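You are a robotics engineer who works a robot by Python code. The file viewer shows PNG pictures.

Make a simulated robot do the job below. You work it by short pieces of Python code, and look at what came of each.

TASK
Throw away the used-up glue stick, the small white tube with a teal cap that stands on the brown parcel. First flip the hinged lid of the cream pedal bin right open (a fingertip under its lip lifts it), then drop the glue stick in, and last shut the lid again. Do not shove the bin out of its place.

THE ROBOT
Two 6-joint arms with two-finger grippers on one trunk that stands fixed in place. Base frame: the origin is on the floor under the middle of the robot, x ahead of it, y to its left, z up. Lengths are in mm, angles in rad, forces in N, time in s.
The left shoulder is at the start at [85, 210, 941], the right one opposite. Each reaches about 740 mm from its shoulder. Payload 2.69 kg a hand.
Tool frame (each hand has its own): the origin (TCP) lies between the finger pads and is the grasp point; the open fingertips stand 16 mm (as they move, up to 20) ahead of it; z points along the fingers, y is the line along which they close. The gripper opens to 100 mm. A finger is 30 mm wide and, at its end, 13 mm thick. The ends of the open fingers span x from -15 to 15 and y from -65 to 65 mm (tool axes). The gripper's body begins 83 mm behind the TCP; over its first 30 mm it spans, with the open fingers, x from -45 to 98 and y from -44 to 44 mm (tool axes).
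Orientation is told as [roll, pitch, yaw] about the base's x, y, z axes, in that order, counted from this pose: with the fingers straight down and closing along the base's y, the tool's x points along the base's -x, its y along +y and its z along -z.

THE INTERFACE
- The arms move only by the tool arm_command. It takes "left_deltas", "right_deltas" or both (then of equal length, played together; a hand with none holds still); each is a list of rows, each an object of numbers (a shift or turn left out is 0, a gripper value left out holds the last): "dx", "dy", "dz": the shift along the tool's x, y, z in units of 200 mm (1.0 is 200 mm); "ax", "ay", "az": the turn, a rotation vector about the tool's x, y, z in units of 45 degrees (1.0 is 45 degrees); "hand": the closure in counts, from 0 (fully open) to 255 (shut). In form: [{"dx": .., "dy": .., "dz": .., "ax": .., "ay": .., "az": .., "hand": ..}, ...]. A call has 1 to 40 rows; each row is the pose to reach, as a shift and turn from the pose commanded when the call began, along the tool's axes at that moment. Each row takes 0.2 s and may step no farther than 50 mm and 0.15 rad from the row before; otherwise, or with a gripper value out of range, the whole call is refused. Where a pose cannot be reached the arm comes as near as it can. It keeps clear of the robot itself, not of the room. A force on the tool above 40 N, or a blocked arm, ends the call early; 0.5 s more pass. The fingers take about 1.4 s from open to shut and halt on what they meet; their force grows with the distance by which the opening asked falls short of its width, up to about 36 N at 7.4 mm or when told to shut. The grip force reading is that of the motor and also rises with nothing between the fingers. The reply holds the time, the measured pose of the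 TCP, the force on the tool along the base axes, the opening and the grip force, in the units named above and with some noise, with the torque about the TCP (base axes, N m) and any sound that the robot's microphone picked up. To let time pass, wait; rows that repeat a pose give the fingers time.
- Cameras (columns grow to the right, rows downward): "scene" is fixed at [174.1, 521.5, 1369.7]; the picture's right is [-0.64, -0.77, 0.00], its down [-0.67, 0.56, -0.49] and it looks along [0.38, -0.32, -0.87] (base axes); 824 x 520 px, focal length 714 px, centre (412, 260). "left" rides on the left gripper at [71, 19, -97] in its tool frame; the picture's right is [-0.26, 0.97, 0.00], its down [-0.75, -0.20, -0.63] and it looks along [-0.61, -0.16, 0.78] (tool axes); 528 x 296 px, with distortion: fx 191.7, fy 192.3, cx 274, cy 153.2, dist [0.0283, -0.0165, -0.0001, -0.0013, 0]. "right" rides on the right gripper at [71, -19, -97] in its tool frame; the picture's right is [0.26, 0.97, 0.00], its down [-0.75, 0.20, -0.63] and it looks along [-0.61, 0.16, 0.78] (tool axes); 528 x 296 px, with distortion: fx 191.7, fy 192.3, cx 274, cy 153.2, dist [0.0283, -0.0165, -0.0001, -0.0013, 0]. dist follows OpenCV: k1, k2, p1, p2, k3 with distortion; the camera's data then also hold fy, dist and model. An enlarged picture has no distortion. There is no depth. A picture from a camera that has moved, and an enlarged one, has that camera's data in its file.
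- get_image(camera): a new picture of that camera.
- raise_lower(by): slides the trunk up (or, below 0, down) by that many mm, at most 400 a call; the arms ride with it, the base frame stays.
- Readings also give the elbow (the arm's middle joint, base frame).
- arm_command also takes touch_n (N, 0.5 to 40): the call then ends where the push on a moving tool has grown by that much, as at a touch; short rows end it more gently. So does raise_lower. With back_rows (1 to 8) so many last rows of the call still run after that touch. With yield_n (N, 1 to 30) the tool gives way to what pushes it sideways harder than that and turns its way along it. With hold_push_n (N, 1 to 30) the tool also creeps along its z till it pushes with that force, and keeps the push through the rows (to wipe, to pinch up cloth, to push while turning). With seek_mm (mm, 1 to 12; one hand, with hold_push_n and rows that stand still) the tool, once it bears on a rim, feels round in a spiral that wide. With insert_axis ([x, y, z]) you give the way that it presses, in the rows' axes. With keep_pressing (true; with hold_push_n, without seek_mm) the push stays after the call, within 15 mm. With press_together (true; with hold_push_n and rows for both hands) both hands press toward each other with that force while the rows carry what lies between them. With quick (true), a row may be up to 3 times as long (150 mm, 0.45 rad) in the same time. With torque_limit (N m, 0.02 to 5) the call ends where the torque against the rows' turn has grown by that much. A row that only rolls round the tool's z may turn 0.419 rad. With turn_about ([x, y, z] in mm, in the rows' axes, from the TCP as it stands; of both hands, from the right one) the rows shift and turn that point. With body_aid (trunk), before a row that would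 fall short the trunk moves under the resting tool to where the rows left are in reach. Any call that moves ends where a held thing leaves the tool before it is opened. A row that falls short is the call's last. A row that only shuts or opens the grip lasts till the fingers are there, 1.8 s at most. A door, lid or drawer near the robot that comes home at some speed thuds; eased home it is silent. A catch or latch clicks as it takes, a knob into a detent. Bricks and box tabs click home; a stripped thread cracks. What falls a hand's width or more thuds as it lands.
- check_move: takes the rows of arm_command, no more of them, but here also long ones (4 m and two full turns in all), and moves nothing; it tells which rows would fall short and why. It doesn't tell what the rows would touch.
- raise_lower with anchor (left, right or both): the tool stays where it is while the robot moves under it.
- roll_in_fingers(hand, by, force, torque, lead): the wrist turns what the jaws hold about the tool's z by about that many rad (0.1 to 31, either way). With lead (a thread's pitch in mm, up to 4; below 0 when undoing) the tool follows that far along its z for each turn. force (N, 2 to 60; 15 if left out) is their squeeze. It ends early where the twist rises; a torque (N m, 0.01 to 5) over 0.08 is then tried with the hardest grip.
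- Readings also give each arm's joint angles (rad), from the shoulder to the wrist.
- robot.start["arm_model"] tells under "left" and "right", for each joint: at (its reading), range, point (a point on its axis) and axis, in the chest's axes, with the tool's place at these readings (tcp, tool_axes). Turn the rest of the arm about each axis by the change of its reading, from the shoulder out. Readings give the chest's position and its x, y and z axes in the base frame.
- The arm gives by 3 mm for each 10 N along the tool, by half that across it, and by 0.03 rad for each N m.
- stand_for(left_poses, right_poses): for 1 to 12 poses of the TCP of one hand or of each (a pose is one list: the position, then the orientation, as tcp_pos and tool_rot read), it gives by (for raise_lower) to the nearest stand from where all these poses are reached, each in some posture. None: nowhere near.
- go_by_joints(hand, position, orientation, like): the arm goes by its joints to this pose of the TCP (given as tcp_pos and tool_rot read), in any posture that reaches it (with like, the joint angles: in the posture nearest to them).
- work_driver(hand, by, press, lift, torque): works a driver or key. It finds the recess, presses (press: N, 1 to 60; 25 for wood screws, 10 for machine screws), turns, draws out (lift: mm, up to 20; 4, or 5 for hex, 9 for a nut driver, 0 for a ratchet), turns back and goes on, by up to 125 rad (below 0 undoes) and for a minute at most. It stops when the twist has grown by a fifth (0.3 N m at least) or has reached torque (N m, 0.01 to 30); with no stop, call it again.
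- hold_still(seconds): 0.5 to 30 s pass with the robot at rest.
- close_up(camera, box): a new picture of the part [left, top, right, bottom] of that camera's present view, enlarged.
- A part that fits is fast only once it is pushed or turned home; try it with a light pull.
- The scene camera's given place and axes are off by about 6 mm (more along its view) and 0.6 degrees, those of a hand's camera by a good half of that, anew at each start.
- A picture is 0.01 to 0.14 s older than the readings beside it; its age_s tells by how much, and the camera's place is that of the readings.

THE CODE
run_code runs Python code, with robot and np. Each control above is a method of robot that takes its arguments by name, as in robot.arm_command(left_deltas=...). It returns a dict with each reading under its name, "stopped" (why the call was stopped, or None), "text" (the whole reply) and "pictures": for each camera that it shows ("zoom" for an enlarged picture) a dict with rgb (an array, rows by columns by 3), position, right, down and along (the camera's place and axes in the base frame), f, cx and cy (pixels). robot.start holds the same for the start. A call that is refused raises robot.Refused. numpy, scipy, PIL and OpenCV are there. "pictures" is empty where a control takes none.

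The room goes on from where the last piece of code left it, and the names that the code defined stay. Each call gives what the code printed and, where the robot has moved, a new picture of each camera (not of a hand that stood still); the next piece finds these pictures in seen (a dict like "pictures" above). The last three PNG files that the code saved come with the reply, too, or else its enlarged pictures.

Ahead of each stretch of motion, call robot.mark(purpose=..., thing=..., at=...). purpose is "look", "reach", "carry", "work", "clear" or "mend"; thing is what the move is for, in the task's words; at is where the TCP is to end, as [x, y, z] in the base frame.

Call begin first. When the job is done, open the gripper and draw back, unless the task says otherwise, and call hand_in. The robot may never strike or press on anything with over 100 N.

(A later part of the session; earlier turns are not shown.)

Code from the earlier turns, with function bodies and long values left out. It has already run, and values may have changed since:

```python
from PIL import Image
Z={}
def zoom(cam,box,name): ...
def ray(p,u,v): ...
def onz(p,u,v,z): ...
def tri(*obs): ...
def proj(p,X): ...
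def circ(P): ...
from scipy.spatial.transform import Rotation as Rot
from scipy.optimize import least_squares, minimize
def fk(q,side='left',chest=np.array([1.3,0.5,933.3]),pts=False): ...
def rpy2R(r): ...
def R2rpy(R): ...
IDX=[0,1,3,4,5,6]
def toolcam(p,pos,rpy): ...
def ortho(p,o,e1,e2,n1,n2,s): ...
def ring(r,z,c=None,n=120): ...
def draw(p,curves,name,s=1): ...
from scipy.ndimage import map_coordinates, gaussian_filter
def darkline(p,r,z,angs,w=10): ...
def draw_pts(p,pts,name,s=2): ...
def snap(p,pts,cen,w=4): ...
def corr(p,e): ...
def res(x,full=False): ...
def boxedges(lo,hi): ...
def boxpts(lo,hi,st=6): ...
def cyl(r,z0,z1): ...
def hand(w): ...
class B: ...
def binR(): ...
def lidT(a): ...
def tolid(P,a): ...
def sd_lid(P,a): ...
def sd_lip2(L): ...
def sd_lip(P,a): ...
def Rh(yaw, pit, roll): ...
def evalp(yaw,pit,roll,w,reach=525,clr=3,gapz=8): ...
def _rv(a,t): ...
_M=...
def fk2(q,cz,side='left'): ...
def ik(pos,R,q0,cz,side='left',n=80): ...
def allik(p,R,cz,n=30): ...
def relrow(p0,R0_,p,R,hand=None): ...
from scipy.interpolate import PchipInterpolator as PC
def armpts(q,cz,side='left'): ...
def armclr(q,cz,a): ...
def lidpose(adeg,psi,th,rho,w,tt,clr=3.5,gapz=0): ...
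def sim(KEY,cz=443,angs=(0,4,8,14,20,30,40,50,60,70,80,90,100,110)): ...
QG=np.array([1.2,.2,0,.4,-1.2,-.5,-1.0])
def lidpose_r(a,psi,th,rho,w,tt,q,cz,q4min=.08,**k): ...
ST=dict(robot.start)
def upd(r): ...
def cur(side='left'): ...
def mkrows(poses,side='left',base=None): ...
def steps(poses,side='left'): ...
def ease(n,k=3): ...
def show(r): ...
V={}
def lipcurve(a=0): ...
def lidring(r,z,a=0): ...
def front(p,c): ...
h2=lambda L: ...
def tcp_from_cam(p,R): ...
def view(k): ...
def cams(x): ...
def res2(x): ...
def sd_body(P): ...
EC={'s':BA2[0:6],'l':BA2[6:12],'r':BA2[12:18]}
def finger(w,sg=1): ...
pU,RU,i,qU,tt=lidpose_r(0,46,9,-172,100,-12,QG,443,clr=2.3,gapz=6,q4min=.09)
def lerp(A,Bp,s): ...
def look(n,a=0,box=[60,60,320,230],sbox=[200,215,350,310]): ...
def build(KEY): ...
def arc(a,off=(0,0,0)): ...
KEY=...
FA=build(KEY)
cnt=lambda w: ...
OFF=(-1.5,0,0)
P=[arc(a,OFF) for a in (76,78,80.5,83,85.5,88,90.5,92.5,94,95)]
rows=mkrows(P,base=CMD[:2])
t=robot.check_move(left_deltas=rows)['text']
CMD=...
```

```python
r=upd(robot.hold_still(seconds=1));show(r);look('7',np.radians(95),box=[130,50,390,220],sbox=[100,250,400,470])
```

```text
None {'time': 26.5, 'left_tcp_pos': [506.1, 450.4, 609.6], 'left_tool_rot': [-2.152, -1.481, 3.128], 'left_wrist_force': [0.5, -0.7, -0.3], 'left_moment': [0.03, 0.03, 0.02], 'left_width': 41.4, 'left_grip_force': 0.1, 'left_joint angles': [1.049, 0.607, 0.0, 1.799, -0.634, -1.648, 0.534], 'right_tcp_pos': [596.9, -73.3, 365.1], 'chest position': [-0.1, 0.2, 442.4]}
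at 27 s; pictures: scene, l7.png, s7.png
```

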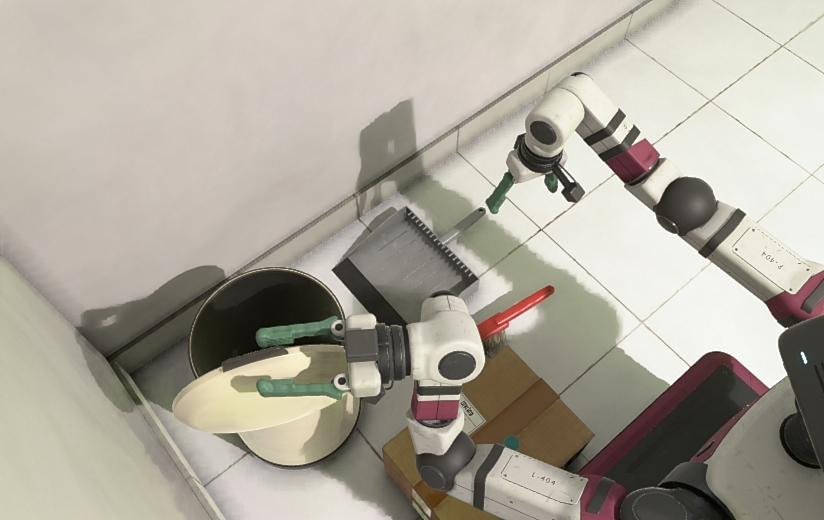

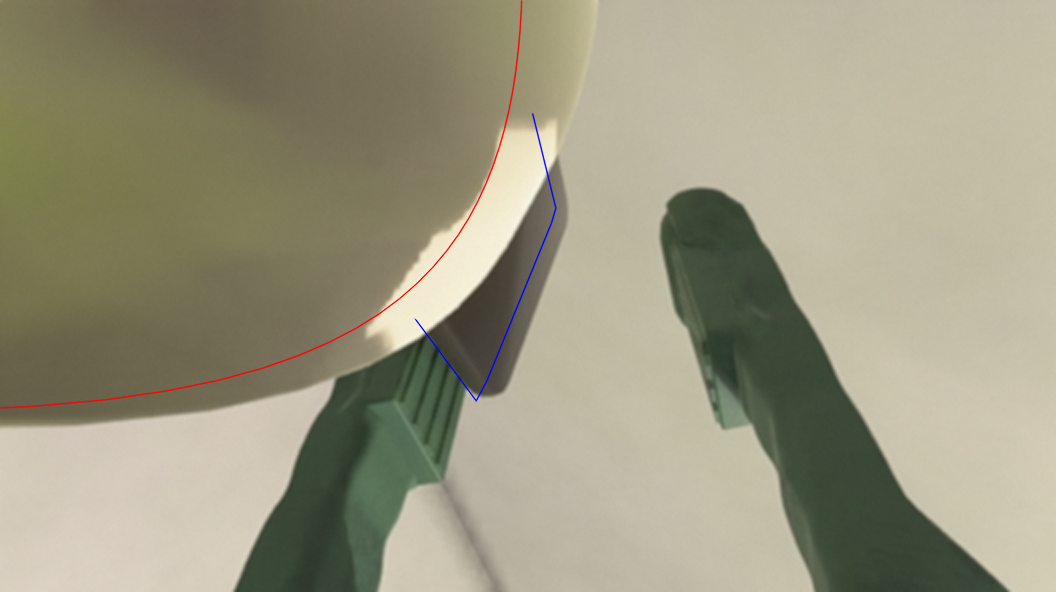

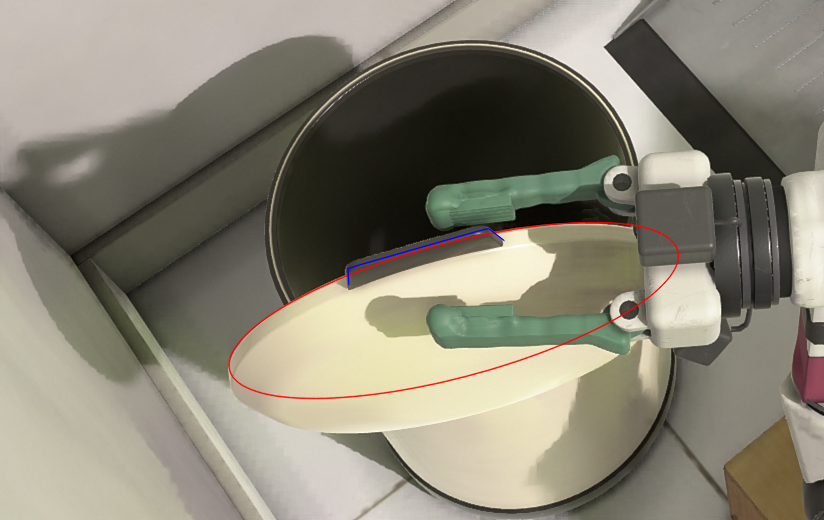

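```python
P=[arc(a,OFF) for a in np.arange(96,103.1,1)]
rows=mkrows(P,base=CMD[:2]);t=robot.check_move(left_deltas=rows)['text'];print(t)
if 'every row' in t:
    r=upd(robot.arm_command(left_deltas=rows,touch_n=1.5));print(r['text'][:420]);CMD=P[-1] if r['stopped'] is None else cur();print(r['stopped'],CMD[0]);look('8',np.radians(103),box=[130,50,390,220],sbox=[100,250,400,470])
```

```text
every row is in reach
time: 27.6
left_tcp_pos: [500.8, 452.9, 609.0]
left_tool_rot: [-2.092, -1.451, 3.067]
left_wrist_force: [0.2, -0.2, 0.7]
left_moment: [-0.02, 0.0, -0.01]
left_width: 42.2
left_grip_force: 0.9
left_joint angles: [1.028, 0.623, 0.0, 1.826, -0.625, -1.649, 0.565]
left_elbow: [332.9, 332.4, 364.9]
right_tcp_pos: [596.9, -73.0, 365.0]
right_tool_rot: [0.045, -0.097, -0.275]
right_wrist_force: [0.1, -0.1, 0.0]
right_moment
stopped in row 3 (left hand): the force on the tool changed by as much as was asked; the commanded pose now lies on the row's line, as far along as the tool got [500.8 452.9 609. ]
at 28 s; pictures: scene, left, l8.png, s8.png
```

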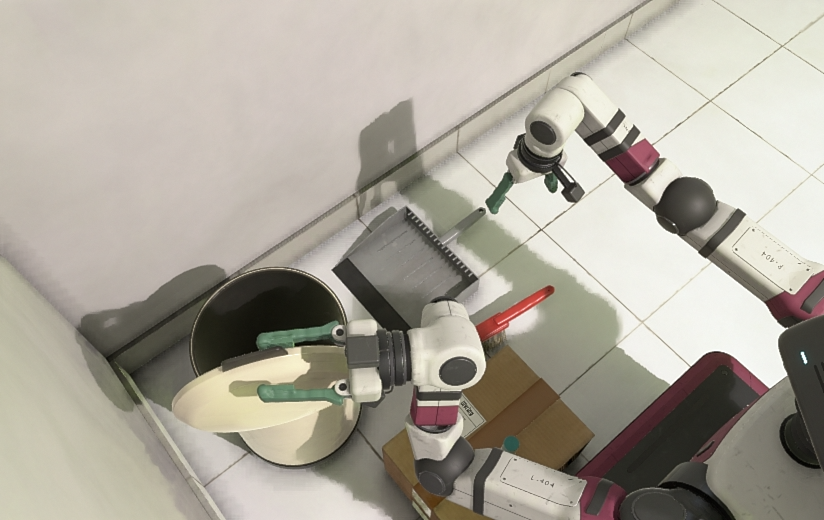

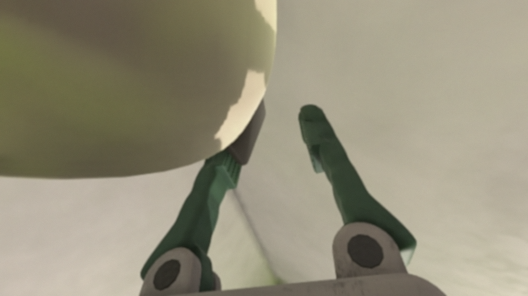

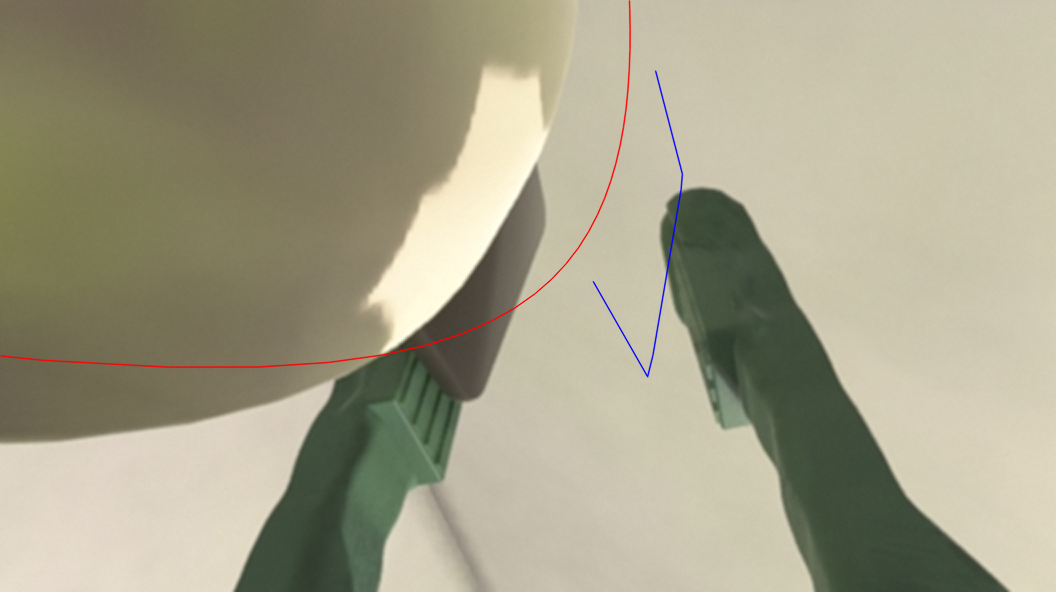

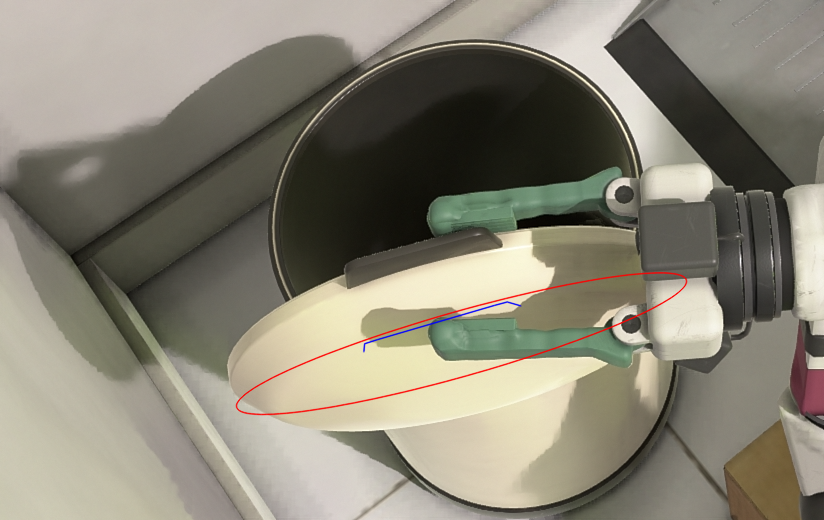

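```python
def brightring(p,angs,w=8):
    g=gaussian_filter(p['rgb'].astype(float).mean(2),0.7);out=[]
    for a in np.radians(angs):
        Pp=np.array([[B.C[0]+119*np.cos(b),B.C[1]+119*np.sin(b),347] for b in (a,a+.01)])
        uv=proj(p,Pp);t=uv[1]-uv[0];t/=np.linalg.norm(t);n=np.array([-t[1],t[0]])
        s=np.arange(-w,w,.1);f=lambda o:map_coordinates(g,[(uv[0]+(s+o)[:,None]*n)[:,1],(uv[0]+(s+o)[:,None]*n)[:,0]],order=3)
        v=f(0)-np.maximum(f(3),f(-3));out.append(onz(p,*(uv[0]+s[v.argmax()]*n),347))
    return np.array(out)
for k in('s7','s8'):
    p=corr(Z[k],EC['s']);print(k,circ(brightring(p,range(-100,81,12))))
p7=corr(Z['s7'],EC['s']);p8=corr(Z['s8'],EC['s'])
for p,L in ((p7,[(356,260),(480,227)]),(p8,[(354,259),(479,228)])):
    a,b=[onz(p,*uv,614) for uv in L];print(a,b,np.degrees(np.arctan2(*(a-b)[1::-1]))-90)
pg=corr(Z['s_g'],EC['s']);print('glue',onz(pg,368,337,151.5),[onz(pg,426,203,z).round(1) for z in(240,246,252)])
G=onz(pg,368,337,151.5)[:2]
q_l=np.array(ST['left_joint angles'])
rg=_M['left']['rg'];out=[]
for cz in (443,520,600,680):
    o=[]
    for pit in (90,70,50,35):
        for yaw in range(-150,181,30):
            for roll in ((0,) if pit==90 else (0,-180)):
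                R=Rh(yaw,pit,roll);p=np.r_[G,215]
                q,e=ik(p,R,[.3,.6,0,1.8,0,-1.3,0],cz,n=60)
                if e>.3 or q[5]>0: continue
                q2,e2=ik(p+[0,0,90],R,q,cz,n=60)
                if e2>.3: continue
                m=min(np.minimum(x-rg[:,0],rg[:,1]-x)[IDX].min() for x in(q,q2))
                o.append((round(np.abs(q-q_l).sum(),2),pit,yaw,roll,round(m,2),q.round(2),fk2(q,cz)[2][2].round()))
    print(cz);[print('  ',*x) for x in sorted(o,key=lambda x:x[0])[:9]]
```

```text
s7 (array([662.7, 410.4]), np.float64(119.2), np.float64(0.1))
s8 (array([662. , 408.5]), np.float64(119.1), np.float64(0.1))
[541.044 491.367 614.   ] [517.36  436.407 614.   ] -23.313511401864048
[542.084 491.826 614.   ] [517.238 437.07  614.   ] -24.406223440872665
glue [311.702 207.159 151.5  ] [array([312.9, 205.1, 240. ]), array([312.2, 206.8, 246. ]), array([311.5, 208.4, 252. ])]
443
   5.59 35 -120 -180 0.12 [ 0.26  0.83  0.    2.07  2.05 -1.89  2.03] [166. 420. 264.]
   5.72 50 -120 0 0.05 [ 0.29  0.81  0.    2.27  1.88 -1.95 -0.96] [174. 416. 264.]
   5.8 50 -120 -180 0.05 [ 0.29  0.81  0.    2.27  1.88 -1.95  2.18] [174. 416. 264.]
   5.81 35 -120 0 0.12 [ 0.26  0.83  0.    2.07  2.05 -1.89 -1.11] [166. 420. 264.]
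   6.7 35 -90 0 0.14 [-0.07  1.15  0.    2.34  1.96 -1.19 -0.94] [ 84. 476. 325.]
   6.83 35 -90 -180 0.14 [-0.07  1.15  0.    2.34  1.96 -1.19  2.2 ] [ 84. 476. 325.]
520
   5.18 50 -90 0 0.01 [-0.06  0.69  0.    2.36  1.42 -1.67 -0.85] [ 80. 397. 298.]
   5.49 50 -90 -180 0.01 [-0.06  0.69  0.    2.36  1.42 -1.67  2.29] [ 80. 397. 298.]
   5.74 35 -90 -180 0.16 [-0.12  0.8   0.    2.19  1.71 -1.43  2.07] [ 66. 420. 319.]
   5.89 35 -90 0 0.16 [-0.12  0.8   0.    2.19  1.71 -1.43 -1.08] [ 66. 420. 319.]
600
   4.81 35 -90 -180 0.3 [-0.12  0.56  0.    1.93  1.51 -1.55  1.82] [ 63. 366. 355.]
   4.93 50 -90 -180 0.13 [-0.11  0.43  0.    2.12  1.16 -1.74  1.98] [ 65. 334. 338.]
   5.23 50 -90 0 0.13 [-0.11  0.43  0.    2.12  1.16 -1.74 -1.16] [ 65. 334. 338.]
   5.44 35 -90 0 0.3 [-0.12  0.56  0.    1.93  1.51 -1.55 -1.32] [ 63. 366. 355.]
   5.86 35 -60 0 0.03 [-0.4   0.47  0.    2.19  1.23 -1.15 -1.  ] [-20. 338. 355.]
   5.88 35 -60 -180 0.03 [-0.4   0.47  0.    2.19  1.23 -1.15  2.15] [-20. 338. 355.]
680
   4.22 50 -90 -180 0.26 [-0.1   0.3   0.    1.81  1.   -1.65  1.69] [ 68. 297. 404.]
   4.4 70 -30 0 0.11 [-0.27 -0.21  0.    2.03  0.03 -1.49 -0.68] [ 25. 152. 401.]
   4.59 35 -90 -180 0.45 [-0.06  0.41  0.    1.58  1.37 -1.55  1.52] [ 81. 328. 416.]
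   5.04 70 -30 -180 0.11 [-0.27 -0.21  0.    2.03  0.03 -1.49  2.46] [ 25. 152. 401.]
   5.12 50 -90 0 0.26 [-0.1   0.3   0.    1.81  1.   -1.65 -1.46] [ 68. 297. 404.]
   5.15 50 -60 -180 0.17 [-0.31  0.2   0.    1.99  0.81 -1.34  2.05] [  6. 267. 404.]
   5.32 50 -60 0 0.17 [-0.31  0.2   0.    1.99  0.81 -1.34 -1.09] [  6. 267. 404.]
   5.35 35 -60 -180 0.29 [-0.33  0.34  0.    1.85  1.25 -1.12  1.84] [ -3. 307. 417.]
   5.37 50 -30 0 0.08 [-0.45 -0.08  0.    2.07  0.43 -1.11 -0.79] [-29. 185. 409.]
at 28 s; pictures: none, as the robot has not moved
```

```python
B.C=np.array([662.4,407.9,0]);B.yaw=-.406;AOPEN=np.radians(96)
for pit in (35,42,50):
    for yaw in (-95,-105,-112):
        R=Rh(yaw,pit,-180);p=np.r_[G,207];q,e=ik(p,R,[.1,.9,0,2.2,2,-1.5,2.1],443)
        q2,e2=ik(p-70*R[:,2],R,q,443);q3,e3=ik(p+[0,0,60],R,q,443)
        print(pit,yaw,q.round(2),q2.round(2),q3.round(2),np.round([e,e2,e3],1),fk2(q2,443)[2][2].round())
from scipy.interpolate import BSpline
def sd_parcel(P):
    d=np.abs(P-[347,208,76])-[113,150,76];return np.linalg.norm(np.maximum(d,0),axis=1)+np.minimum(d.max(1),0)
def sd_glue(P): return np.hypot(np.maximum(np.linalg.norm(P[:,:2]-G,axis=1)-13,0),np.maximum(P[:,2]-247,0))
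def sd_lidE(P,a):
    L=tolid(P,a);r=np.hypot(L[:,0],L[:,1])-B.R;z=np.abs(L[:,2]-B.zg-17)-17
    return np.maximum(sd_lid(P,a),np.where((r>0)&(z>0),np.hypot(r,z),-99))
def sd_all(P,glue=True):
    d=np.min([sd_body(P),sd_lidE(P,AOPEN),sd_lip(P,AOPEN),sd_parcel(P),630-P[:,1]],axis=0)
    return np.minimum(d,sd_glue(P)) if glue else d
def plan(qa,qa2,qb2,qb,Hs,clr,nfree=3,glue=True,N=26,wtcp=1/120):
    # clamped spline: first/last two control points fix the leaving and arriving directions
    n=nfree+4;kn=np.r_[0,0,0,np.linspace(0,1,n-2),1,1,1];ss=np.linspace(0,1,N)
    def ctrl(x):
        Q=np.zeros((nfree,7));Q[:,IDX]=x.reshape(nfree,6);return np.vstack([qa,qa2,Q,qb2,qb])
    def f(x):
        Q=BSpline(kn,ctrl(x),3)(ss);r=[np.diff(Q,axis=0).ravel(),3*np.diff(Q,2,axis=0).ravel()];T=[];c=[]
        for s_,q in zip(ss,Q):
            p,R,_,_=fk2(q,443);T.append(p);S=armpts(q,443)
            c+=[max(0,clr(s_)-sd_all(Hs@R.T+p,glue).min())/15,max(0,35-(sd_all(S[:,:3],glue)-S[:,3]).min())/20]
        r+=[np.diff(T,axis=0).ravel()*wtcp,c,5*np.maximum(0,.09-np.minimum(Q-rg[:,0],rg[:,1]-Q)[:,IDX]).ravel()]
        return np.concatenate(r)
    x0=np.linspace(qa2,qb2,nfree+2)[1:-1][:,IDX].ravel()
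    s=least_squares(f,x0,max_nfev=25,diff_step=1e-3);return BSpline(kn,ctrl(s.x),3)
def sample(sp,dmax=36,amax=.135,qmax=.17,k=2):
    ss=np.linspace(0,1,300);Q=sp(ss);F=[fk2(q,443)[:2] for q in Q]
    c=np.r_[0,np.cumsum([max(np.linalg.norm(a[0]-b[0])/dmax,Rot.from_matrix(a[1].T@b[1]).magnitude()/amax,np.abs(qa-qb).max()/qmax) for a,b,qa,qb in zip(F,F[1:],Q,Q[1:])])]
    n=int(np.ceil(c[-1]))+k;return sp(np.interp(ease(n,k)*c[-1],c,ss))
def report(Q,W,glue=True,extra=None):
    for q,w in zip(Q,W):
        p,R,Pj,_=fk2(q,443);S=armpts(q,443);H=hand(w) if extra is None else np.r_[hand(w),extra]
        print(p.round(),R[:,2].round(2),q.round(2),round(w),round(sd_all(H@R.T+p,glue).min()),round((sd_all(S[:,:3],glue)-S[:,3]).min()),Pj[2].round())
```

```text
35 -95 [-0.02  1.06  0.    2.28  1.96 -1.34  2.15] [-0.03  1.42  0.    2.11  2.33 -1.25  1.88] [ 0.06  1.35  0.    2.34  2.21 -1.16  2.17] [0. 0. 0.] [ 95. 497. 400.]
35 -105 [ 0.1   0.96  0.    2.18  2.   -1.57  2.08] [ 0.16  1.22  0.    2.01  2.24 -1.56  1.92] [ 0.18  1.19  0.    2.24  2.21 -1.44  2.14] [0. 0. 0.] [128. 481. 350.]
35 -112 [ 0.17  0.89  0.    2.12  2.01 -1.73  2.05] [ 0.26  1.1   0.    1.94  2.2  -1.76  1.93] [ 0.26  1.08  0.    2.18  2.22 -1.62  2.13] [0. 0. 0.] [155. 464. 326.]
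42 -95 [ 0.01  1.05  0.    2.36  1.85 -1.4   2.28] [ 0.    1.48  0.    2.22  2.24 -1.2   2.01] [ 0.11  1.35  0.    2.41  2.1  -1.2   2.31] [0. 0. 0.] [ 99. 499. 418.]
42 -105 [ 0.12  0.95  0.    2.27  1.9  -1.61  2.18] [ 0.18  1.26  0.    2.12  2.18 -1.53  2.02] [ 0.22  1.19  0.    2.32  2.12 -1.47  2.25] [0. 0. 0.] [131. 484. 363.]
42 -112 [ 0.19  0.89  0.    2.21  1.92 -1.76  2.13] [ 0.28  1.13  0.    2.06  2.15 -1.73  2.02] [ 0.29  1.09  0.    2.26  2.14 -1.64  2.21] [0. 0. 0.] [156. 469. 337.]
50 -95 [ 0.07  1.    0.    2.44  1.72 -1.53  2.42] [ 0.07  1.5   0.    2.34  2.11 -1.22  2.2 ] [ 0.18  1.3   0.    2.48  1.97 -1.33  2.49] [0. 0. 0.] [107. 499. 425.]
50 -105 [ 0.15  0.92  0.    2.37  1.79 -1.71  2.3 ] [ 0.22  1.28  0.    2.25  2.09 -1.54  2.17] [ 0.28  1.17  0.    2.4   2.03 -1.55  2.39] [0. 0. 0.] [138. 485. 371.]
50 -112 [ 0.21  0.86  0.    2.32  1.82 -1.83  2.23] [ 0.31  1.16  0.    2.19  2.08 -1.72  2.14] [ 0.34  1.08  0.    2.35  2.05 -1.69  2.33] [0. 0. 0.] [161. 470. 345.]
at 28 s; pictures: none, as the robot has not moved
```

```python
RG=Rh(-108,38,-180);pG=np.r_[G,205];qG,_=ik(pG,RG,[.1,.9,0,2.2,2,-1.5,2.1],443)
pPG=pG-65*RG[:,2];qPG,_=ik(pPG,RG,qG,443)
pc,Rc=cur();qa,e=ik(pc,Rc,ST['left_joint angles'],443)
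U_=binR()[:,0]
qa2,e2=ik(pc-28*Rc[:,2]+[0,0,5]+10*U_,Rc,qa,443)
qb2=qPG+(qa-qPG)*.06
Hs=hand(60)[::5]
sp=plan(qa,qa2,qb2,qPG,Hs,lambda s:np.interp(s,[0,.04,.12,.25,.9,1],[-20,0,15,35,35,20]),nfree=4)
Q=sample(sp);W=np.interp(np.arange(len(Q)),[6,14],[42,70]);print(len(Q));report(Q,W)
P=[(*fk2(q,443)[:2],cnt(w)) for q,w in zip(Q,W)]
rows=mkrows(P);print(steps(P),robot.check_move(left_deltas=rows)['text'])
```

```text
38
[501. 443. 611.] [0.57 0.82 0.07] [ 1.04  0.59  0.    1.84 -0.66 -1.65  0.57] 42 5 55 [340. 321. 366.]
[503. 432. 614.] [0.59 0.8  0.08] [ 1.05  0.56  0.    1.86 -0.66 -1.64  0.63] 42 3 57 [342. 314. 364.]
[507. 421. 617.] [0.63 0.77 0.11] [ 1.05  0.54  0.    1.88 -0.65 -1.61  0.73] 42 6 60 [344. 308. 362.]
[511. 411. 620.] [0.66 0.74 0.13] [ 1.05  0.52  0.    1.91 -0.64 -1.58  0.84] 42 -2 63 [345. 303. 359.]
[514. 401. 623.] [0.69 0.71 0.16] [ 1.04  0.5   0.    1.93 -0.62 -1.56  0.95] 42 1 66 [345. 300. 356.]
[517. 393. 626.] [0.71 0.68 0.18] [ 1.04  0.49  0.    1.95 -0.61 -1.53  1.05] 42 7 69 [345. 297. 354.]
[520. 384. 628.] [0.74 0.64 0.2 ] [ 1.03  0.48  0.    1.97 -0.59 -1.5   1.16] 42 14 71 [345. 294. 351.]
[522. 376. 630.] [0.76 0.61 0.23] [ 1.03  0.47  0.    1.99 -0.56 -1.48  1.27] 46 18 70 [345. 292. 348.]
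[524. 367. 632.] [0.78 0.57 0.25] [ 1.02  0.46  0.    2.01 -0.54 -1.45  1.39] 49 23 66 [344. 289. 346.]
[526. 359. 634.] [0.8  0.53 0.26] [ 1.01  0.45  0.    2.03 -0.52 -1.43  1.5 ] 52 30 63 [343. 288. 343.]
[527. 351. 635.] [0.82 0.5  0.28] [ 1.01  0.44  0.    2.05 -0.49 -1.41  1.61] 56 37 60 [343. 286. 340.]
[528. 344. 635.] [0.84 0.46 0.29] [ 1.    0.43  0.    2.07 -0.47 -1.39  1.72] 60 44 56 [342. 285. 337.]
[529. 336. 635.] [0.85 0.43 0.3 ] [ 0.99  0.42  0.    2.09 -0.44 -1.38  1.83] 63 50 53 [341. 283. 334.]
[531. 329. 633.] [0.87 0.39 0.31] [ 0.98  0.42  0.    2.11 -0.41 -1.37  1.94] 66 56 50 [340. 282. 331.]
[532. 323. 629.] [0.88 0.36 0.3 ] [ 0.97  0.41  0.    2.13 -0.38 -1.37  2.06] 70 61 47 [338. 282. 328.]
[534. 317. 621.] [0.9  0.33 0.28] [ 0.96  0.41  0.    2.15 -0.33 -1.39  2.17] 70 59 44 [336. 282. 325.]
[537. 314. 608.] [0.93 0.3  0.23] [ 0.94  0.41  0.    2.17 -0.28 -1.43  2.28] 70 54 43 [334. 285. 321.]
[542. 312. 587.] [0.95 0.26 0.14] [ 0.92  0.44  0.    2.2  -0.19 -1.51  2.37] 70 48 45 [330. 292. 318.]
[544. 312. 561.] [0.98 0.22 0.03] [ 0.89  0.48  0.    2.23 -0.07 -1.61  2.44] 70 41 53 [324. 307. 316.]
[543. 308. 538.] [ 0.99  0.15 -0.08] [ 0.86  0.55  0.    2.28  0.09 -1.69  2.5 ] 70 35 69 [315. 326. 317.]
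[538. 301. 517.] [ 0.98  0.08 -0.18] [ 0.83  0.62  0.    2.32  0.26 -1.75  2.56] 70 33 86 [305. 346. 319.]
[531. 294. 497.] [ 0.96  0.01 -0.28] [ 0.8   0.69  0.    2.36  0.42 -1.79  2.61] 70 33 103 [295. 365. 323.]
[522. 287. 476.] [ 0.92 -0.04 -0.38] [ 0.77  0.76  0.    2.39  0.59 -1.82  2.64] 70 35 110 [283. 383. 328.]
[512. 282. 454.] [ 0.87 -0.08 -0.48] [ 0.74  0.83  0.    2.41  0.74 -1.85  2.66] 70 37 117 [273. 398. 333.]
[501. 278. 433.] [ 0.81 -0.11 -0.57] [ 0.72  0.88  0.    2.42  0.87 -1.86  2.64] 70 39 117 [263. 410. 338.]
[491. 277. 413.] [ 0.75 -0.14 -0.65] [ 0.69  0.93  0.    2.42  1.   -1.86  2.61] 70 41 112 [253. 420. 343.]
[481. 276. 392.] [ 0.67 -0.16 -0.73] [ 0.67  0.96  0.    2.41  1.11 -1.86  2.56] 70 41 105 [245. 429. 346.]
[471. 276. 372.] [ 0.58 -0.19 -0.79] [ 0.64  1.    0.    2.39  1.22 -1.85  2.49] 70 42 95 [236. 436. 348.]
[460. 276. 352.] [ 0.49 -0.22 -0.84] [ 0.61  1.03  0.    2.36  1.33 -1.84  2.41] 70 42 83 [227. 442. 349.]
[448. 277. 331.] [ 0.39 -0.27 -0.88] [ 0.57  1.05  0.    2.32  1.43 -1.82  2.33] 70 42 70 [218. 447. 349.]
[434. 276. 310.] [ 0.28 -0.33 -0.9 ] [ 0.52  1.07  0.    2.28  1.53 -1.79  2.24] 70 45 56 [208. 452. 347.]
[419. 275. 290.] [ 0.16 -0.4  -0.9 ] [ 0.47  1.09  0.    2.23  1.64 -1.76  2.16] 70 41 45 [197. 456. 344.]
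[402. 273. 272.] [ 0.06 -0.47 -0.88] [ 0.42  1.1   0.    2.18  1.74 -1.73  2.09] 70 40 44 [185. 461. 342.]
[384. 270. 258.] [-0.03 -0.55 -0.83] [ 0.36  1.12  0.    2.13  1.85 -1.7   2.02] 70 40 47 [172. 464. 339.]
[366. 267. 248.] [-0.11 -0.63 -0.77] [ 0.3   1.13  0.    2.08  1.96 -1.67  1.97] 70 40 55 [160. 468. 337.]
[348. 262. 243.] [-0.18 -0.7  -0.69] [ 0.24  1.14  0.    2.05  2.07 -1.64  1.95] 70 34 66 [149. 471. 337.]
[335. 258. 243.] [-0.22 -0.74 -0.64] [ 0.21  1.16  0.    2.04  2.14 -1.63  1.96] 70 33 73 [142. 473. 337.]
[328. 256. 245.] [-0.24 -0.75 -0.62] [ 0.2   1.16  0.    2.04  2.18 -1.63  1.97] 70 34 77 [139. 474. 338.]
(np.float64(25.8), 0.132) every row is in reach
at 28 s; pictures: scene
```

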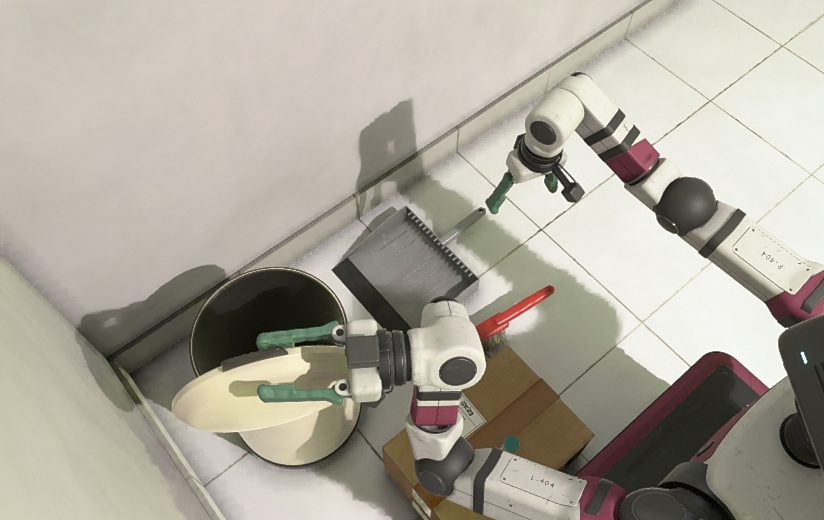

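```python
def plan(qa,qa2,qb2,qb,Hs,clr,nfree=2,glue=True,N=22,wtcp=1/130):
    n=nfree+4;kn=np.r_[0,0,0,np.linspace(0,1,n-2),1,1,1];ss=np.linspace(0,1,N)
    def ctrl(x):
        Q=np.zeros((nfree,7));Q[:,IDX]=x.reshape(nfree,6);return np.vstack([qa,qa2,Q,qb2,qb])
    def f(x):
        Q=BSpline(kn,ctrl(x),3)(ss);r=[np.diff(Q,axis=0).ravel(),2*np.diff(Q,2,axis=0).ravel()];T=[];c=[];RR=[]
        for s_,q in zip(ss,Q):
            p,R,_,_=fk2(q,443);T.append(p);RR.append(R);S=armpts(q,443)
            c+=[max(0,clr(s_)-sd_all(Hs@R.T+p,glue).min())/50,max(0,35-(sd_all(S[:,:3],glue)-S[:,3]).min())/60]
        r+=[np.diff(T,axis=0).ravel()*wtcp,1.1*np.diff(RR,axis=0).ravel(),c,3*np.maximum(0,.09-np.minimum(Q-rg[:,0],rg[:,1]-Q)[:,IDX]).ravel()]
        return np.concatenate(r)
    x0=np.linspace(qa2,qb2,nfree+2)[1:-1][:,IDX].ravel()
    s=least_squares(f,x0,max_nfev=60);return BSpline(kn,ctrl(s.x),3)
def chain(*parts):
    Q=np.vstack(parts);d=np.r_[0,np.cumsum(np.linalg.norm(np.diff(Q,axis=0),axis=1)+1e-9)];d/=d[-1]
    return lambda s:np.stack([np.interp(s,d,Q[:,j]) for j in range(7)],1)
def line(A,Bp,q,n=10):
    out=[]
    for s_ in np.linspace(0,1,n):
        q,e=ik(*lerp(A,Bp,s_),q,443);assert e<.5;out.append(q)
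    return np.array(out)
T_=binR()[:,1]
pW=pc-50*T_+16*U_+[0,0,2];L1=line((pc,Rc),(pW,Rc),qa)
PL={}
for roll in (-180,0):
    RG=Rh(-108,40,roll);qG,_=ik(pG,RG,[.1,.9,0,2.2,2,-1.5,2.1 if roll else -1],443);pPG=pG-65*RG[:,2];qPG,_=ik(pPG,RG,qG,443)
    sp=plan(L1[-1],L1[-1]+(L1[-1]-L1[0])*.7,qPG+(qa-qPG)*.08,qPG,hand(56)[::6],lambda s:np.interp(s,[0,.15,.9,1],[15,35,35,25]))
    Q=sample(chain(L1,sp(np.linspace(0,1,100))));W=np.interp(np.arange(len(Q)),[4,12],[42,70]);print(roll,len(Q));report(Q,W)
    P=[(*fk2(q,443)[:2],cnt(w)) for q,w in zip(Q,W)]
    rows=mkrows(P);print(steps(P),robot.check_move(left_deltas=rows)['text']);PL[roll]=(P,rows,RG,qG,Q)
```

```text
-180 27
[500. 441. 609.] [0.56 0.83 0.06] [ 1.05  0.57  0.    1.83 -0.68 -1.66  0.53] 42 5 55 [342. 318. 366.]
[497. 418. 610.] [0.56 0.83 0.06] [ 1.08  0.48  0.    1.85 -0.76 -1.68  0.48] 42 15 59 [351. 292. 365.]
[500. 384. 609.] [0.59 0.81 0.04] [ 1.13  0.37  0.    1.86 -0.84 -1.7   0.44] 42 12 74 [360. 257. 366.]
[519. 367. 600.] [ 0.68  0.74 -0.02] [ 1.15  0.34  0.    1.86 -0.74 -1.73  0.48] 42 6 74 [362. 249. 368.]
[537. 353. 591.] [ 0.75  0.65 -0.08] [ 1.15  0.34  0.    1.87 -0.62 -1.76  0.53] 42 20 75 [362. 247. 369.]
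[553. 339. 581.] [ 0.82  0.56 -0.13] [ 1.15  0.34  0.    1.88 -0.49 -1.78  0.59] 46 32 76 [362. 249. 370.]
[567. 325. 570.] [ 0.87  0.46 -0.19] [ 1.15  0.36  0.    1.9  -0.35 -1.81  0.67] 49 43 76 [362. 253. 370.]
[579. 310. 558.] [ 0.9   0.35 -0.25] [ 1.14  0.38  0.    1.91 -0.2  -1.84  0.74] 52 47 77 [360. 258. 369.]
[587. 295. 544.] [ 0.92  0.24 -0.3 ] [ 1.12  0.4   0.    1.94 -0.05 -1.86  0.83] 56 49 77 [358. 266. 367.]
[590. 280. 529.] [ 0.92  0.13 -0.36] [ 1.1   0.43  0.    1.96  0.12 -1.89  0.93] 60 51 76 [355. 276. 364.]
[588. 267. 512.] [ 0.91  0.03 -0.42] [ 1.07  0.47  0.    2.    0.28 -1.91  1.03] 63 49 72 [349. 290. 359.]
[581. 257. 491.] [ 0.88 -0.07 -0.47] [ 1.02  0.52  0.    2.06  0.45 -1.92  1.15] 66 44 75 [341. 306. 352.]
[568. 251. 467.] [ 0.83 -0.15 -0.53] [ 0.96  0.58  0.    2.12  0.62 -1.93  1.28] 70 38 82 [329. 326. 343.]
[550. 247. 438.] [ 0.77 -0.21 -0.6 ] [ 0.88  0.64  0.    2.18  0.79 -1.92  1.41] 70 36 73 [312. 348. 334.]
[531. 247. 408.] [ 0.7  -0.25 -0.67] [ 0.8   0.71  0.    2.23  0.93 -1.91  1.53] 70 31 69 [293. 369. 326.]
[511. 248. 378.] [ 0.62 -0.28 -0.73] [ 0.72  0.77  0.    2.27  1.06 -1.89  1.62] 70 32 67 [274. 388. 320.]
[491. 250. 349.] [ 0.53 -0.31 -0.79] [ 0.65  0.83  0.    2.28  1.18 -1.86  1.7 ] 70 37 63 [255. 404. 317.]
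[471. 253. 323.] [ 0.43 -0.34 -0.84] [ 0.58  0.88  0.    2.28  1.3  -1.83  1.75] 70 40 57 [237. 418. 316.]
[452. 256. 300.] [ 0.32 -0.38 -0.87] [ 0.52  0.93  0.    2.26  1.41 -1.8   1.79] 70 42 51 [221. 429. 317.]
[434. 258. 282.] [ 0.22 -0.42 -0.88] [ 0.47  0.97  0.    2.24  1.52 -1.77  1.83] 70 42 45 [206. 439. 319.]
[416. 261. 266.] [ 0.13 -0.47 -0.87] [ 0.42  1.01  0.    2.21  1.63 -1.74  1.85] 70 40 43 [193. 448. 321.]
[398. 262. 255.] [ 0.04 -0.52 -0.85] [ 0.37  1.05  0.    2.17  1.73 -1.71  1.88] 70 42 46 [180. 455. 325.]
[381. 263. 248.] [-0.04 -0.58 -0.82] [ 0.33  1.09  0.    2.14  1.84 -1.68  1.9 ] 70 43 51 [168. 461. 329.]
[364. 263. 244.] [-0.11 -0.63 -0.77] [ 0.28  1.12  0.    2.1   1.94 -1.65  1.92] 70 37 58 [158. 467. 333.]
[347. 260. 243.] [-0.17 -0.69 -0.71] [ 0.24  1.15  0.    2.08  2.05 -1.63  1.96] 70 32 67 [148. 471. 338.]
[334. 257. 245.] [-0.21 -0.72 -0.67] [ 0.22  1.17  0.    2.07  2.12 -1.63  1.98] 70 32 73 [143. 474. 340.]
[327. 255. 247.] [-0.24 -0.73 -0.64] [ 0.21  1.17  0.    2.07  2.16 -1.62  2.  ] 70 33 76 [140. 475. 342.]
(np.float64(35.5), 0.133) every row is in reach
0 28
[500. 441. 609.] [0.56 0.83 0.06] [ 1.05  0.57  0.    1.83 -0.68 -1.66  0.53] 42 5 55 [342. 318. 366.]
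[497. 418. 610.] [0.56 0.83 0.06] [ 1.08  0.49  0.    1.85 -0.76 -1.68  0.48] 42 15 59 [351. 292. 365.]
[494. 386. 613.] [0.59 0.8  0.05] [ 1.13  0.38  0.    1.89 -0.82 -1.7   0.39] 42 18 76 [359. 261. 367.]
[497. 379. 616.] [0.69 0.72 0.04] [ 1.13  0.42  0.    1.97 -0.68 -1.75  0.31] 42 22 80 [358. 270. 371.]
[501. 373. 619.] [0.77 0.64 0.04] [ 1.12  0.47  0.    2.05 -0.52 -1.78  0.25] 42 26 74 [356. 284. 373.]
[504. 366. 621.] [0.84 0.55 0.04] [ 1.11  0.52  0.    2.11 -0.37 -1.81  0.2 ] 46 30 75 [352. 299. 376.]
[506. 357. 621.] [0.89 0.46 0.04] [ 1.09  0.57  0.    2.17 -0.22 -1.83  0.16] 49 35 77 [347. 313. 377.]
[507. 347. 618.] [0.93 0.37 0.02] [ 1.08  0.62  0.    2.22 -0.08 -1.85  0.12] 52 40 80 [341. 327. 379.]
[507. 335. 613.] [ 0.96  0.29 -0.01] [ 1.06  0.67  0.    2.27  0.06 -1.87  0.09] 56 45 82 [335. 341. 380.]
[508. 323. 604.] [ 0.98  0.21 -0.05] [ 1.04  0.71  0.    2.31  0.2  -1.88  0.06] 60 48 77 [328. 353. 381.]
[508. 311. 592.] [ 0.99  0.14 -0.1 ] [ 1.01  0.76  0.    2.35  0.33 -1.89  0.04] 63 50 80 [320. 365. 381.]
[508. 300. 575.] [ 0.98  0.07 -0.17] [ 0.98  0.8   0.    2.38  0.46 -1.89  0.02] 66 51 90 [312. 376. 380.]
[508. 289. 554.] [ 0.97  0.   -0.25] [ 0.95  0.84  0.    2.4   0.59 -1.88  0.  ] 70 52 98 [304. 387. 378.]
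[508. 279. 530.] [ 0.94 -0.06 -0.34] [ 0.91  0.87  0.    2.41  0.72 -1.87 -0.02] 70 50 106 [294. 396. 376.]
[506. 271. 502.] [ 0.9  -0.11 -0.43] [ 0.87  0.9   0.    2.41  0.85 -1.85 -0.04] 70 43 114 [285. 405. 372.]
[503. 265. 473.] [ 0.83 -0.16 -0.53] [ 0.82  0.93  0.    2.4   0.96 -1.83 -0.07] 70 36 118 [274. 413. 367.]
[498. 261. 442.] [ 0.76 -0.21 -0.62] [ 0.77  0.95  0.    2.38  1.08 -1.81 -0.1 ] 70 30 113 [264. 421. 363.]
[491. 258. 412.] [ 0.67 -0.26 -0.69] [ 0.72  0.98  0.    2.36  1.19 -1.78 -0.15] 70 28 97 [253. 428. 357.]
[481. 257. 381.] [ 0.57 -0.31 -0.76] [ 0.67  1.    0.    2.33  1.29 -1.75 -0.22] 70 31 81 [241. 434. 352.]
[469. 258. 353.] [ 0.46 -0.36 -0.81] [ 0.61  1.02  0.    2.3   1.4  -1.73 -0.3 ] 70 34 66 [229. 440. 348.]
[455. 259. 326.] [ 0.35 -0.4  -0.84] [ 0.55  1.04  0.    2.26  1.5  -1.71 -0.4 ] 70 39 52 [216. 446. 344.]
[437. 261. 301.] [ 0.24 -0.46 -0.86] [ 0.49  1.06  0.    2.22  1.6  -1.69 -0.52] 70 38 42 [203. 452. 340.]
[418. 263. 280.] [ 0.13 -0.51 -0.85] [ 0.43  1.08  0.    2.18  1.71 -1.67 -0.65] 70 37 41 [189. 457. 338.]
[397. 264. 263.] [ 0.03 -0.57 -0.82] [ 0.37  1.1   0.    2.14  1.81 -1.65 -0.78] 70 41 46 [175. 462. 337.]
[375. 264. 251.] [-0.07 -0.63 -0.78] [ 0.31  1.13  0.    2.1   1.92 -1.64 -0.91] 70 31 54 [162. 467. 337.]
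[352. 261. 245.] [-0.15 -0.68 -0.72] [ 0.25  1.15  0.    2.08  2.04 -1.63 -1.04] 70 28 65 [150. 471. 338.]
[336. 257. 245.] [-0.21 -0.71 -0.67] [ 0.22  1.17  0.    2.07  2.12 -1.62 -1.11] 70 30 72 [143. 474. 340.]
[327. 255. 247.] [-0.24 -0.73 -0.64] [ 0.21  1.17  0.    2.07  2.16 -1.62 -1.14] 70 33 76 [140. 475. 342.]
(np.float64(32.0), 0.133) every row is in reach
at 28 s; pictures: scene
```

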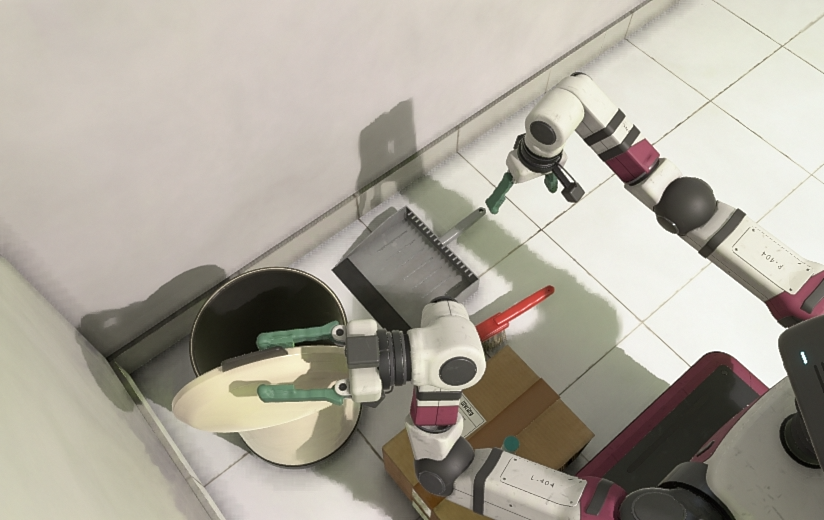

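```python
P,rows,RG,qG,Q=PL[-180]
bump=np.interp(np.arange(len(P)),[0,1,2,3,4,5,8],[1,4,10,16,14,10,0])
P=[(p+b*np.array([0,0,1.])-.3*b*T_,R,h) for (p,R,h),b in zip(P,bump)]
PP=[(pc,Rc)]+P[:7]
print([round(float(sd_all(hand(44)@x[1].T+x[0]).min())) for A,Bp in zip(PP,PP[1:]) for x in (lerp(A,Bp,.33),lerp(A,Bp,.66),lerp(A,Bp,1))])
rows=mkrows(P);t=robot.check_move(left_deltas=rows)['text'];print(steps(P),t)
if 'every row' in t:
    robot.mark(purpose='reach',thing='glue stick on the parcel',at=[float(x) for x in pG.round()])
    r=upd(robot.arm_command(left_deltas=rows));show(r);CMD=P[-1];print(CMD[0]);print([l for l in r['text'].split('\n') if not l.startswith(('left','right','chest','trunk','time'))])
    zoom('left',[150,30,410,220],'l9');zoom('scene',[420,390,600,510],'s9')
    for k,s_ in(('l9',2),('s9',1)):
        p=corr(Z[k],EC[k[0]]);draw(p,[ring(12.3,z,G) for z in(151.5,246)],k+'.png',s_)
```

```text
[3, 5, 6, 10, 13, 16, 17, 17, 22, 21, 20, 21, 20, 23, 27, 31, 35, 39, 42, 45, 48]
(np.float64(35.5), 0.133) every row is in reach
None {'time': 33.5, 'left_tcp_pos': [327.6, 253.8, 246.6], 'left_tool_rot': [-0.011, 0.874, 1.243], 'left_wrist_force': [0.6, -0.5, 0.6], 'left_moment': [-0.02, 0.01, 0.02], 'left_width': 69.9, 'left_grip_force': 0.0, 'left_joint angles': [0.213, 1.169, 0.0, 2.068, 2.161, -1.628, 1.991], 'right_tcp_pos': [597.0, -72.9, 365.1], 'chest position': [-0.1, 0.2, 442.4]}
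[327.089 254.515 246.781]
[]
at 34 s; pictures: scene, left, l9.png, s9.png
```

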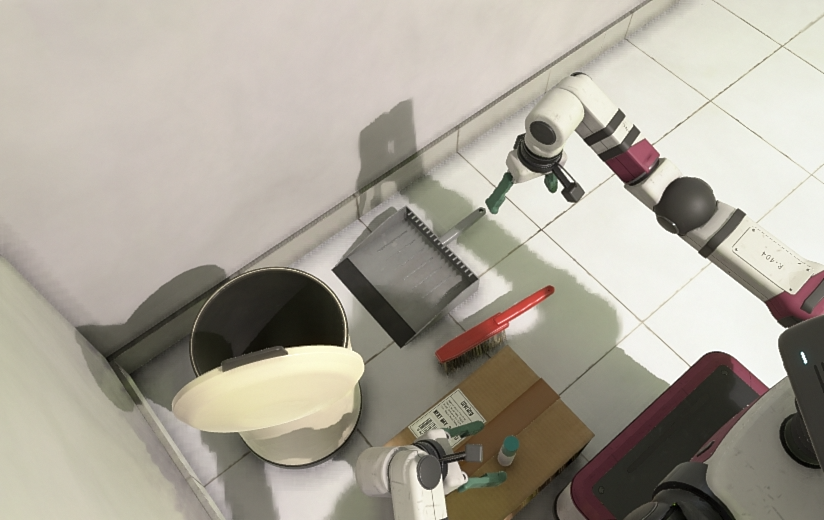

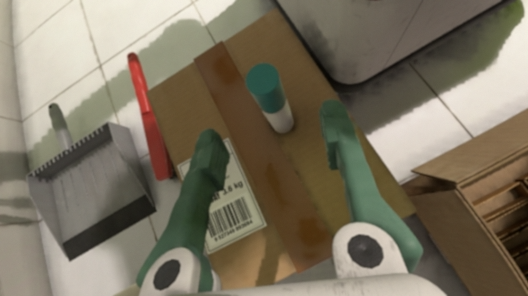

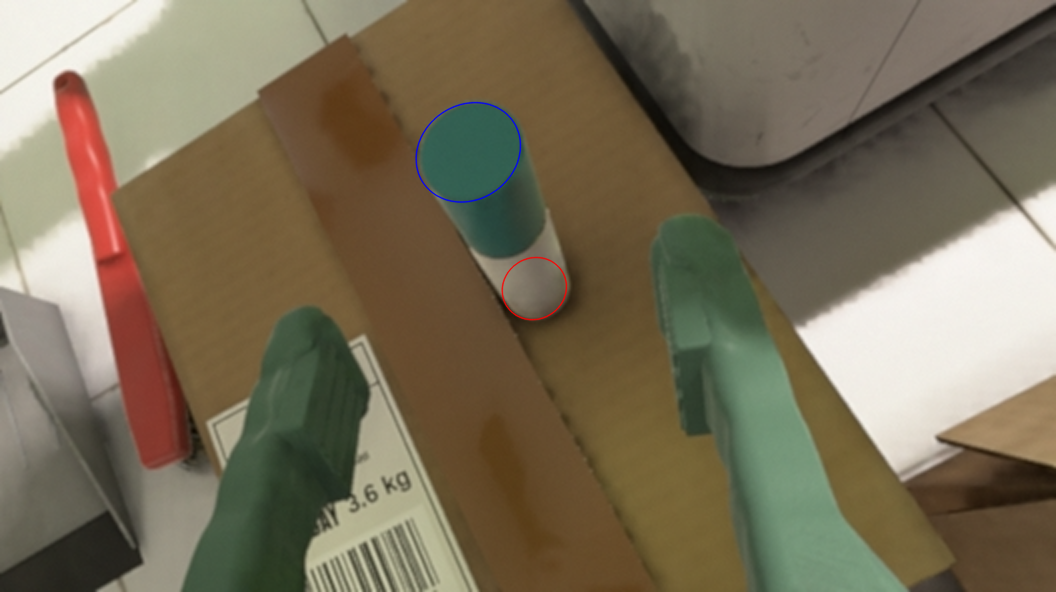

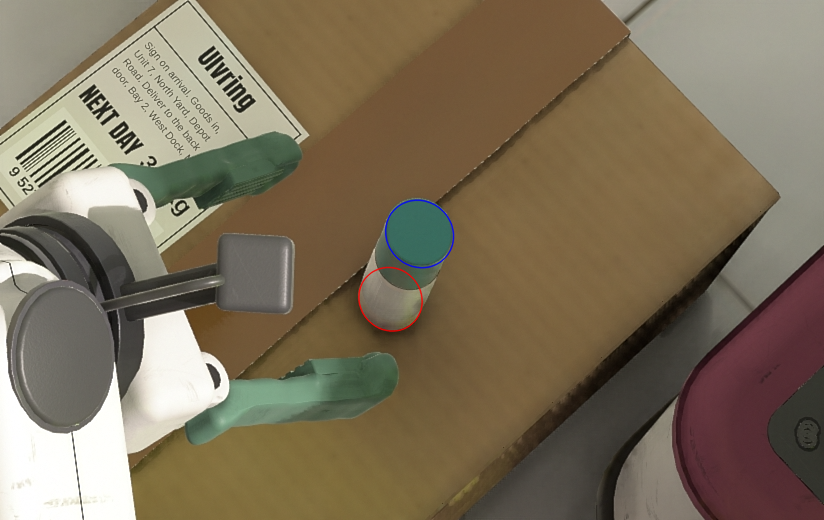

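```python
zoom('left',[370,100,528,296],'l9b')
p=corr(Z['l9b'],EC['l']);Image.fromarray(p['rgb']).resize((1584,888),Image.BICUBIC).save('a.png')
V['9']=seen['left'];Image.fromarray(V['9']['rgb'][90:,350:]).resize((712,824),Image.BICUBIC).save('b.png')
print(p['position'],fk2(qG,443)[2].round(),r['left_elbow'])
pv=corr(V['9'],EC['l'])
for uv in [(412,170),(457,183),(527,113),(527,148),(408,197),(520,283),(480,290),(403,185)]:
    print(uv,[onz(pv,*uv,z)[:2].round().tolist() for z in(0,100,150,200,250)])
```

```text
[317.311 291.345 367.332] [[ 71. 148. 443.]
 [ 74. 213. 443.]
 [133. 440. 275.]
 [207. 418. 299.]
 [360. 356. 337.]
 [347. 316. 301.]] [141.3, 476.2, 341.6]
(412, 170) [[158.0, 341.0], [201.0, 327.0], [223.0, 320.0], [245.0, 314.0], [266.0, 307.0]]
(457, 183) [[114.0, 389.0], [169.0, 362.0], [197.0, 349.0], [225.0, 336.0], [252.0, 323.0]]
(527, 113) [[-42.0, 347.0], [56.0, 332.0], [105.0, 324.0], [154.0, 317.0], [203.0, 309.0]]
(527, 148) [[-5.0, 392.0], [83.0, 365.0], [127.0, 351.0], [171.0, 337.0], [214.0, 324.0]]
(408, 197) [[189.0, 375.0], [224.0, 352.0], [241.0, 341.0], [259.0, 329.0], [276.0, 318.0]]
(520, 283) [[125.0, 547.0], [177.0, 478.0], [203.0, 443.0], [229.0, 408.0], [256.0, 373.0]]
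(480, 290) [[179.0, 531.0], [216.0, 466.0], [235.0, 433.0], [254.0, 400.0], [273.0, 368.0]]
(403, 185) [[184.0, 355.0], [220.0, 338.0], [239.0, 329.0], [257.0, 320.0], [275.0, 312.0]]
at 34 s; pictures: a.png, b.png
```

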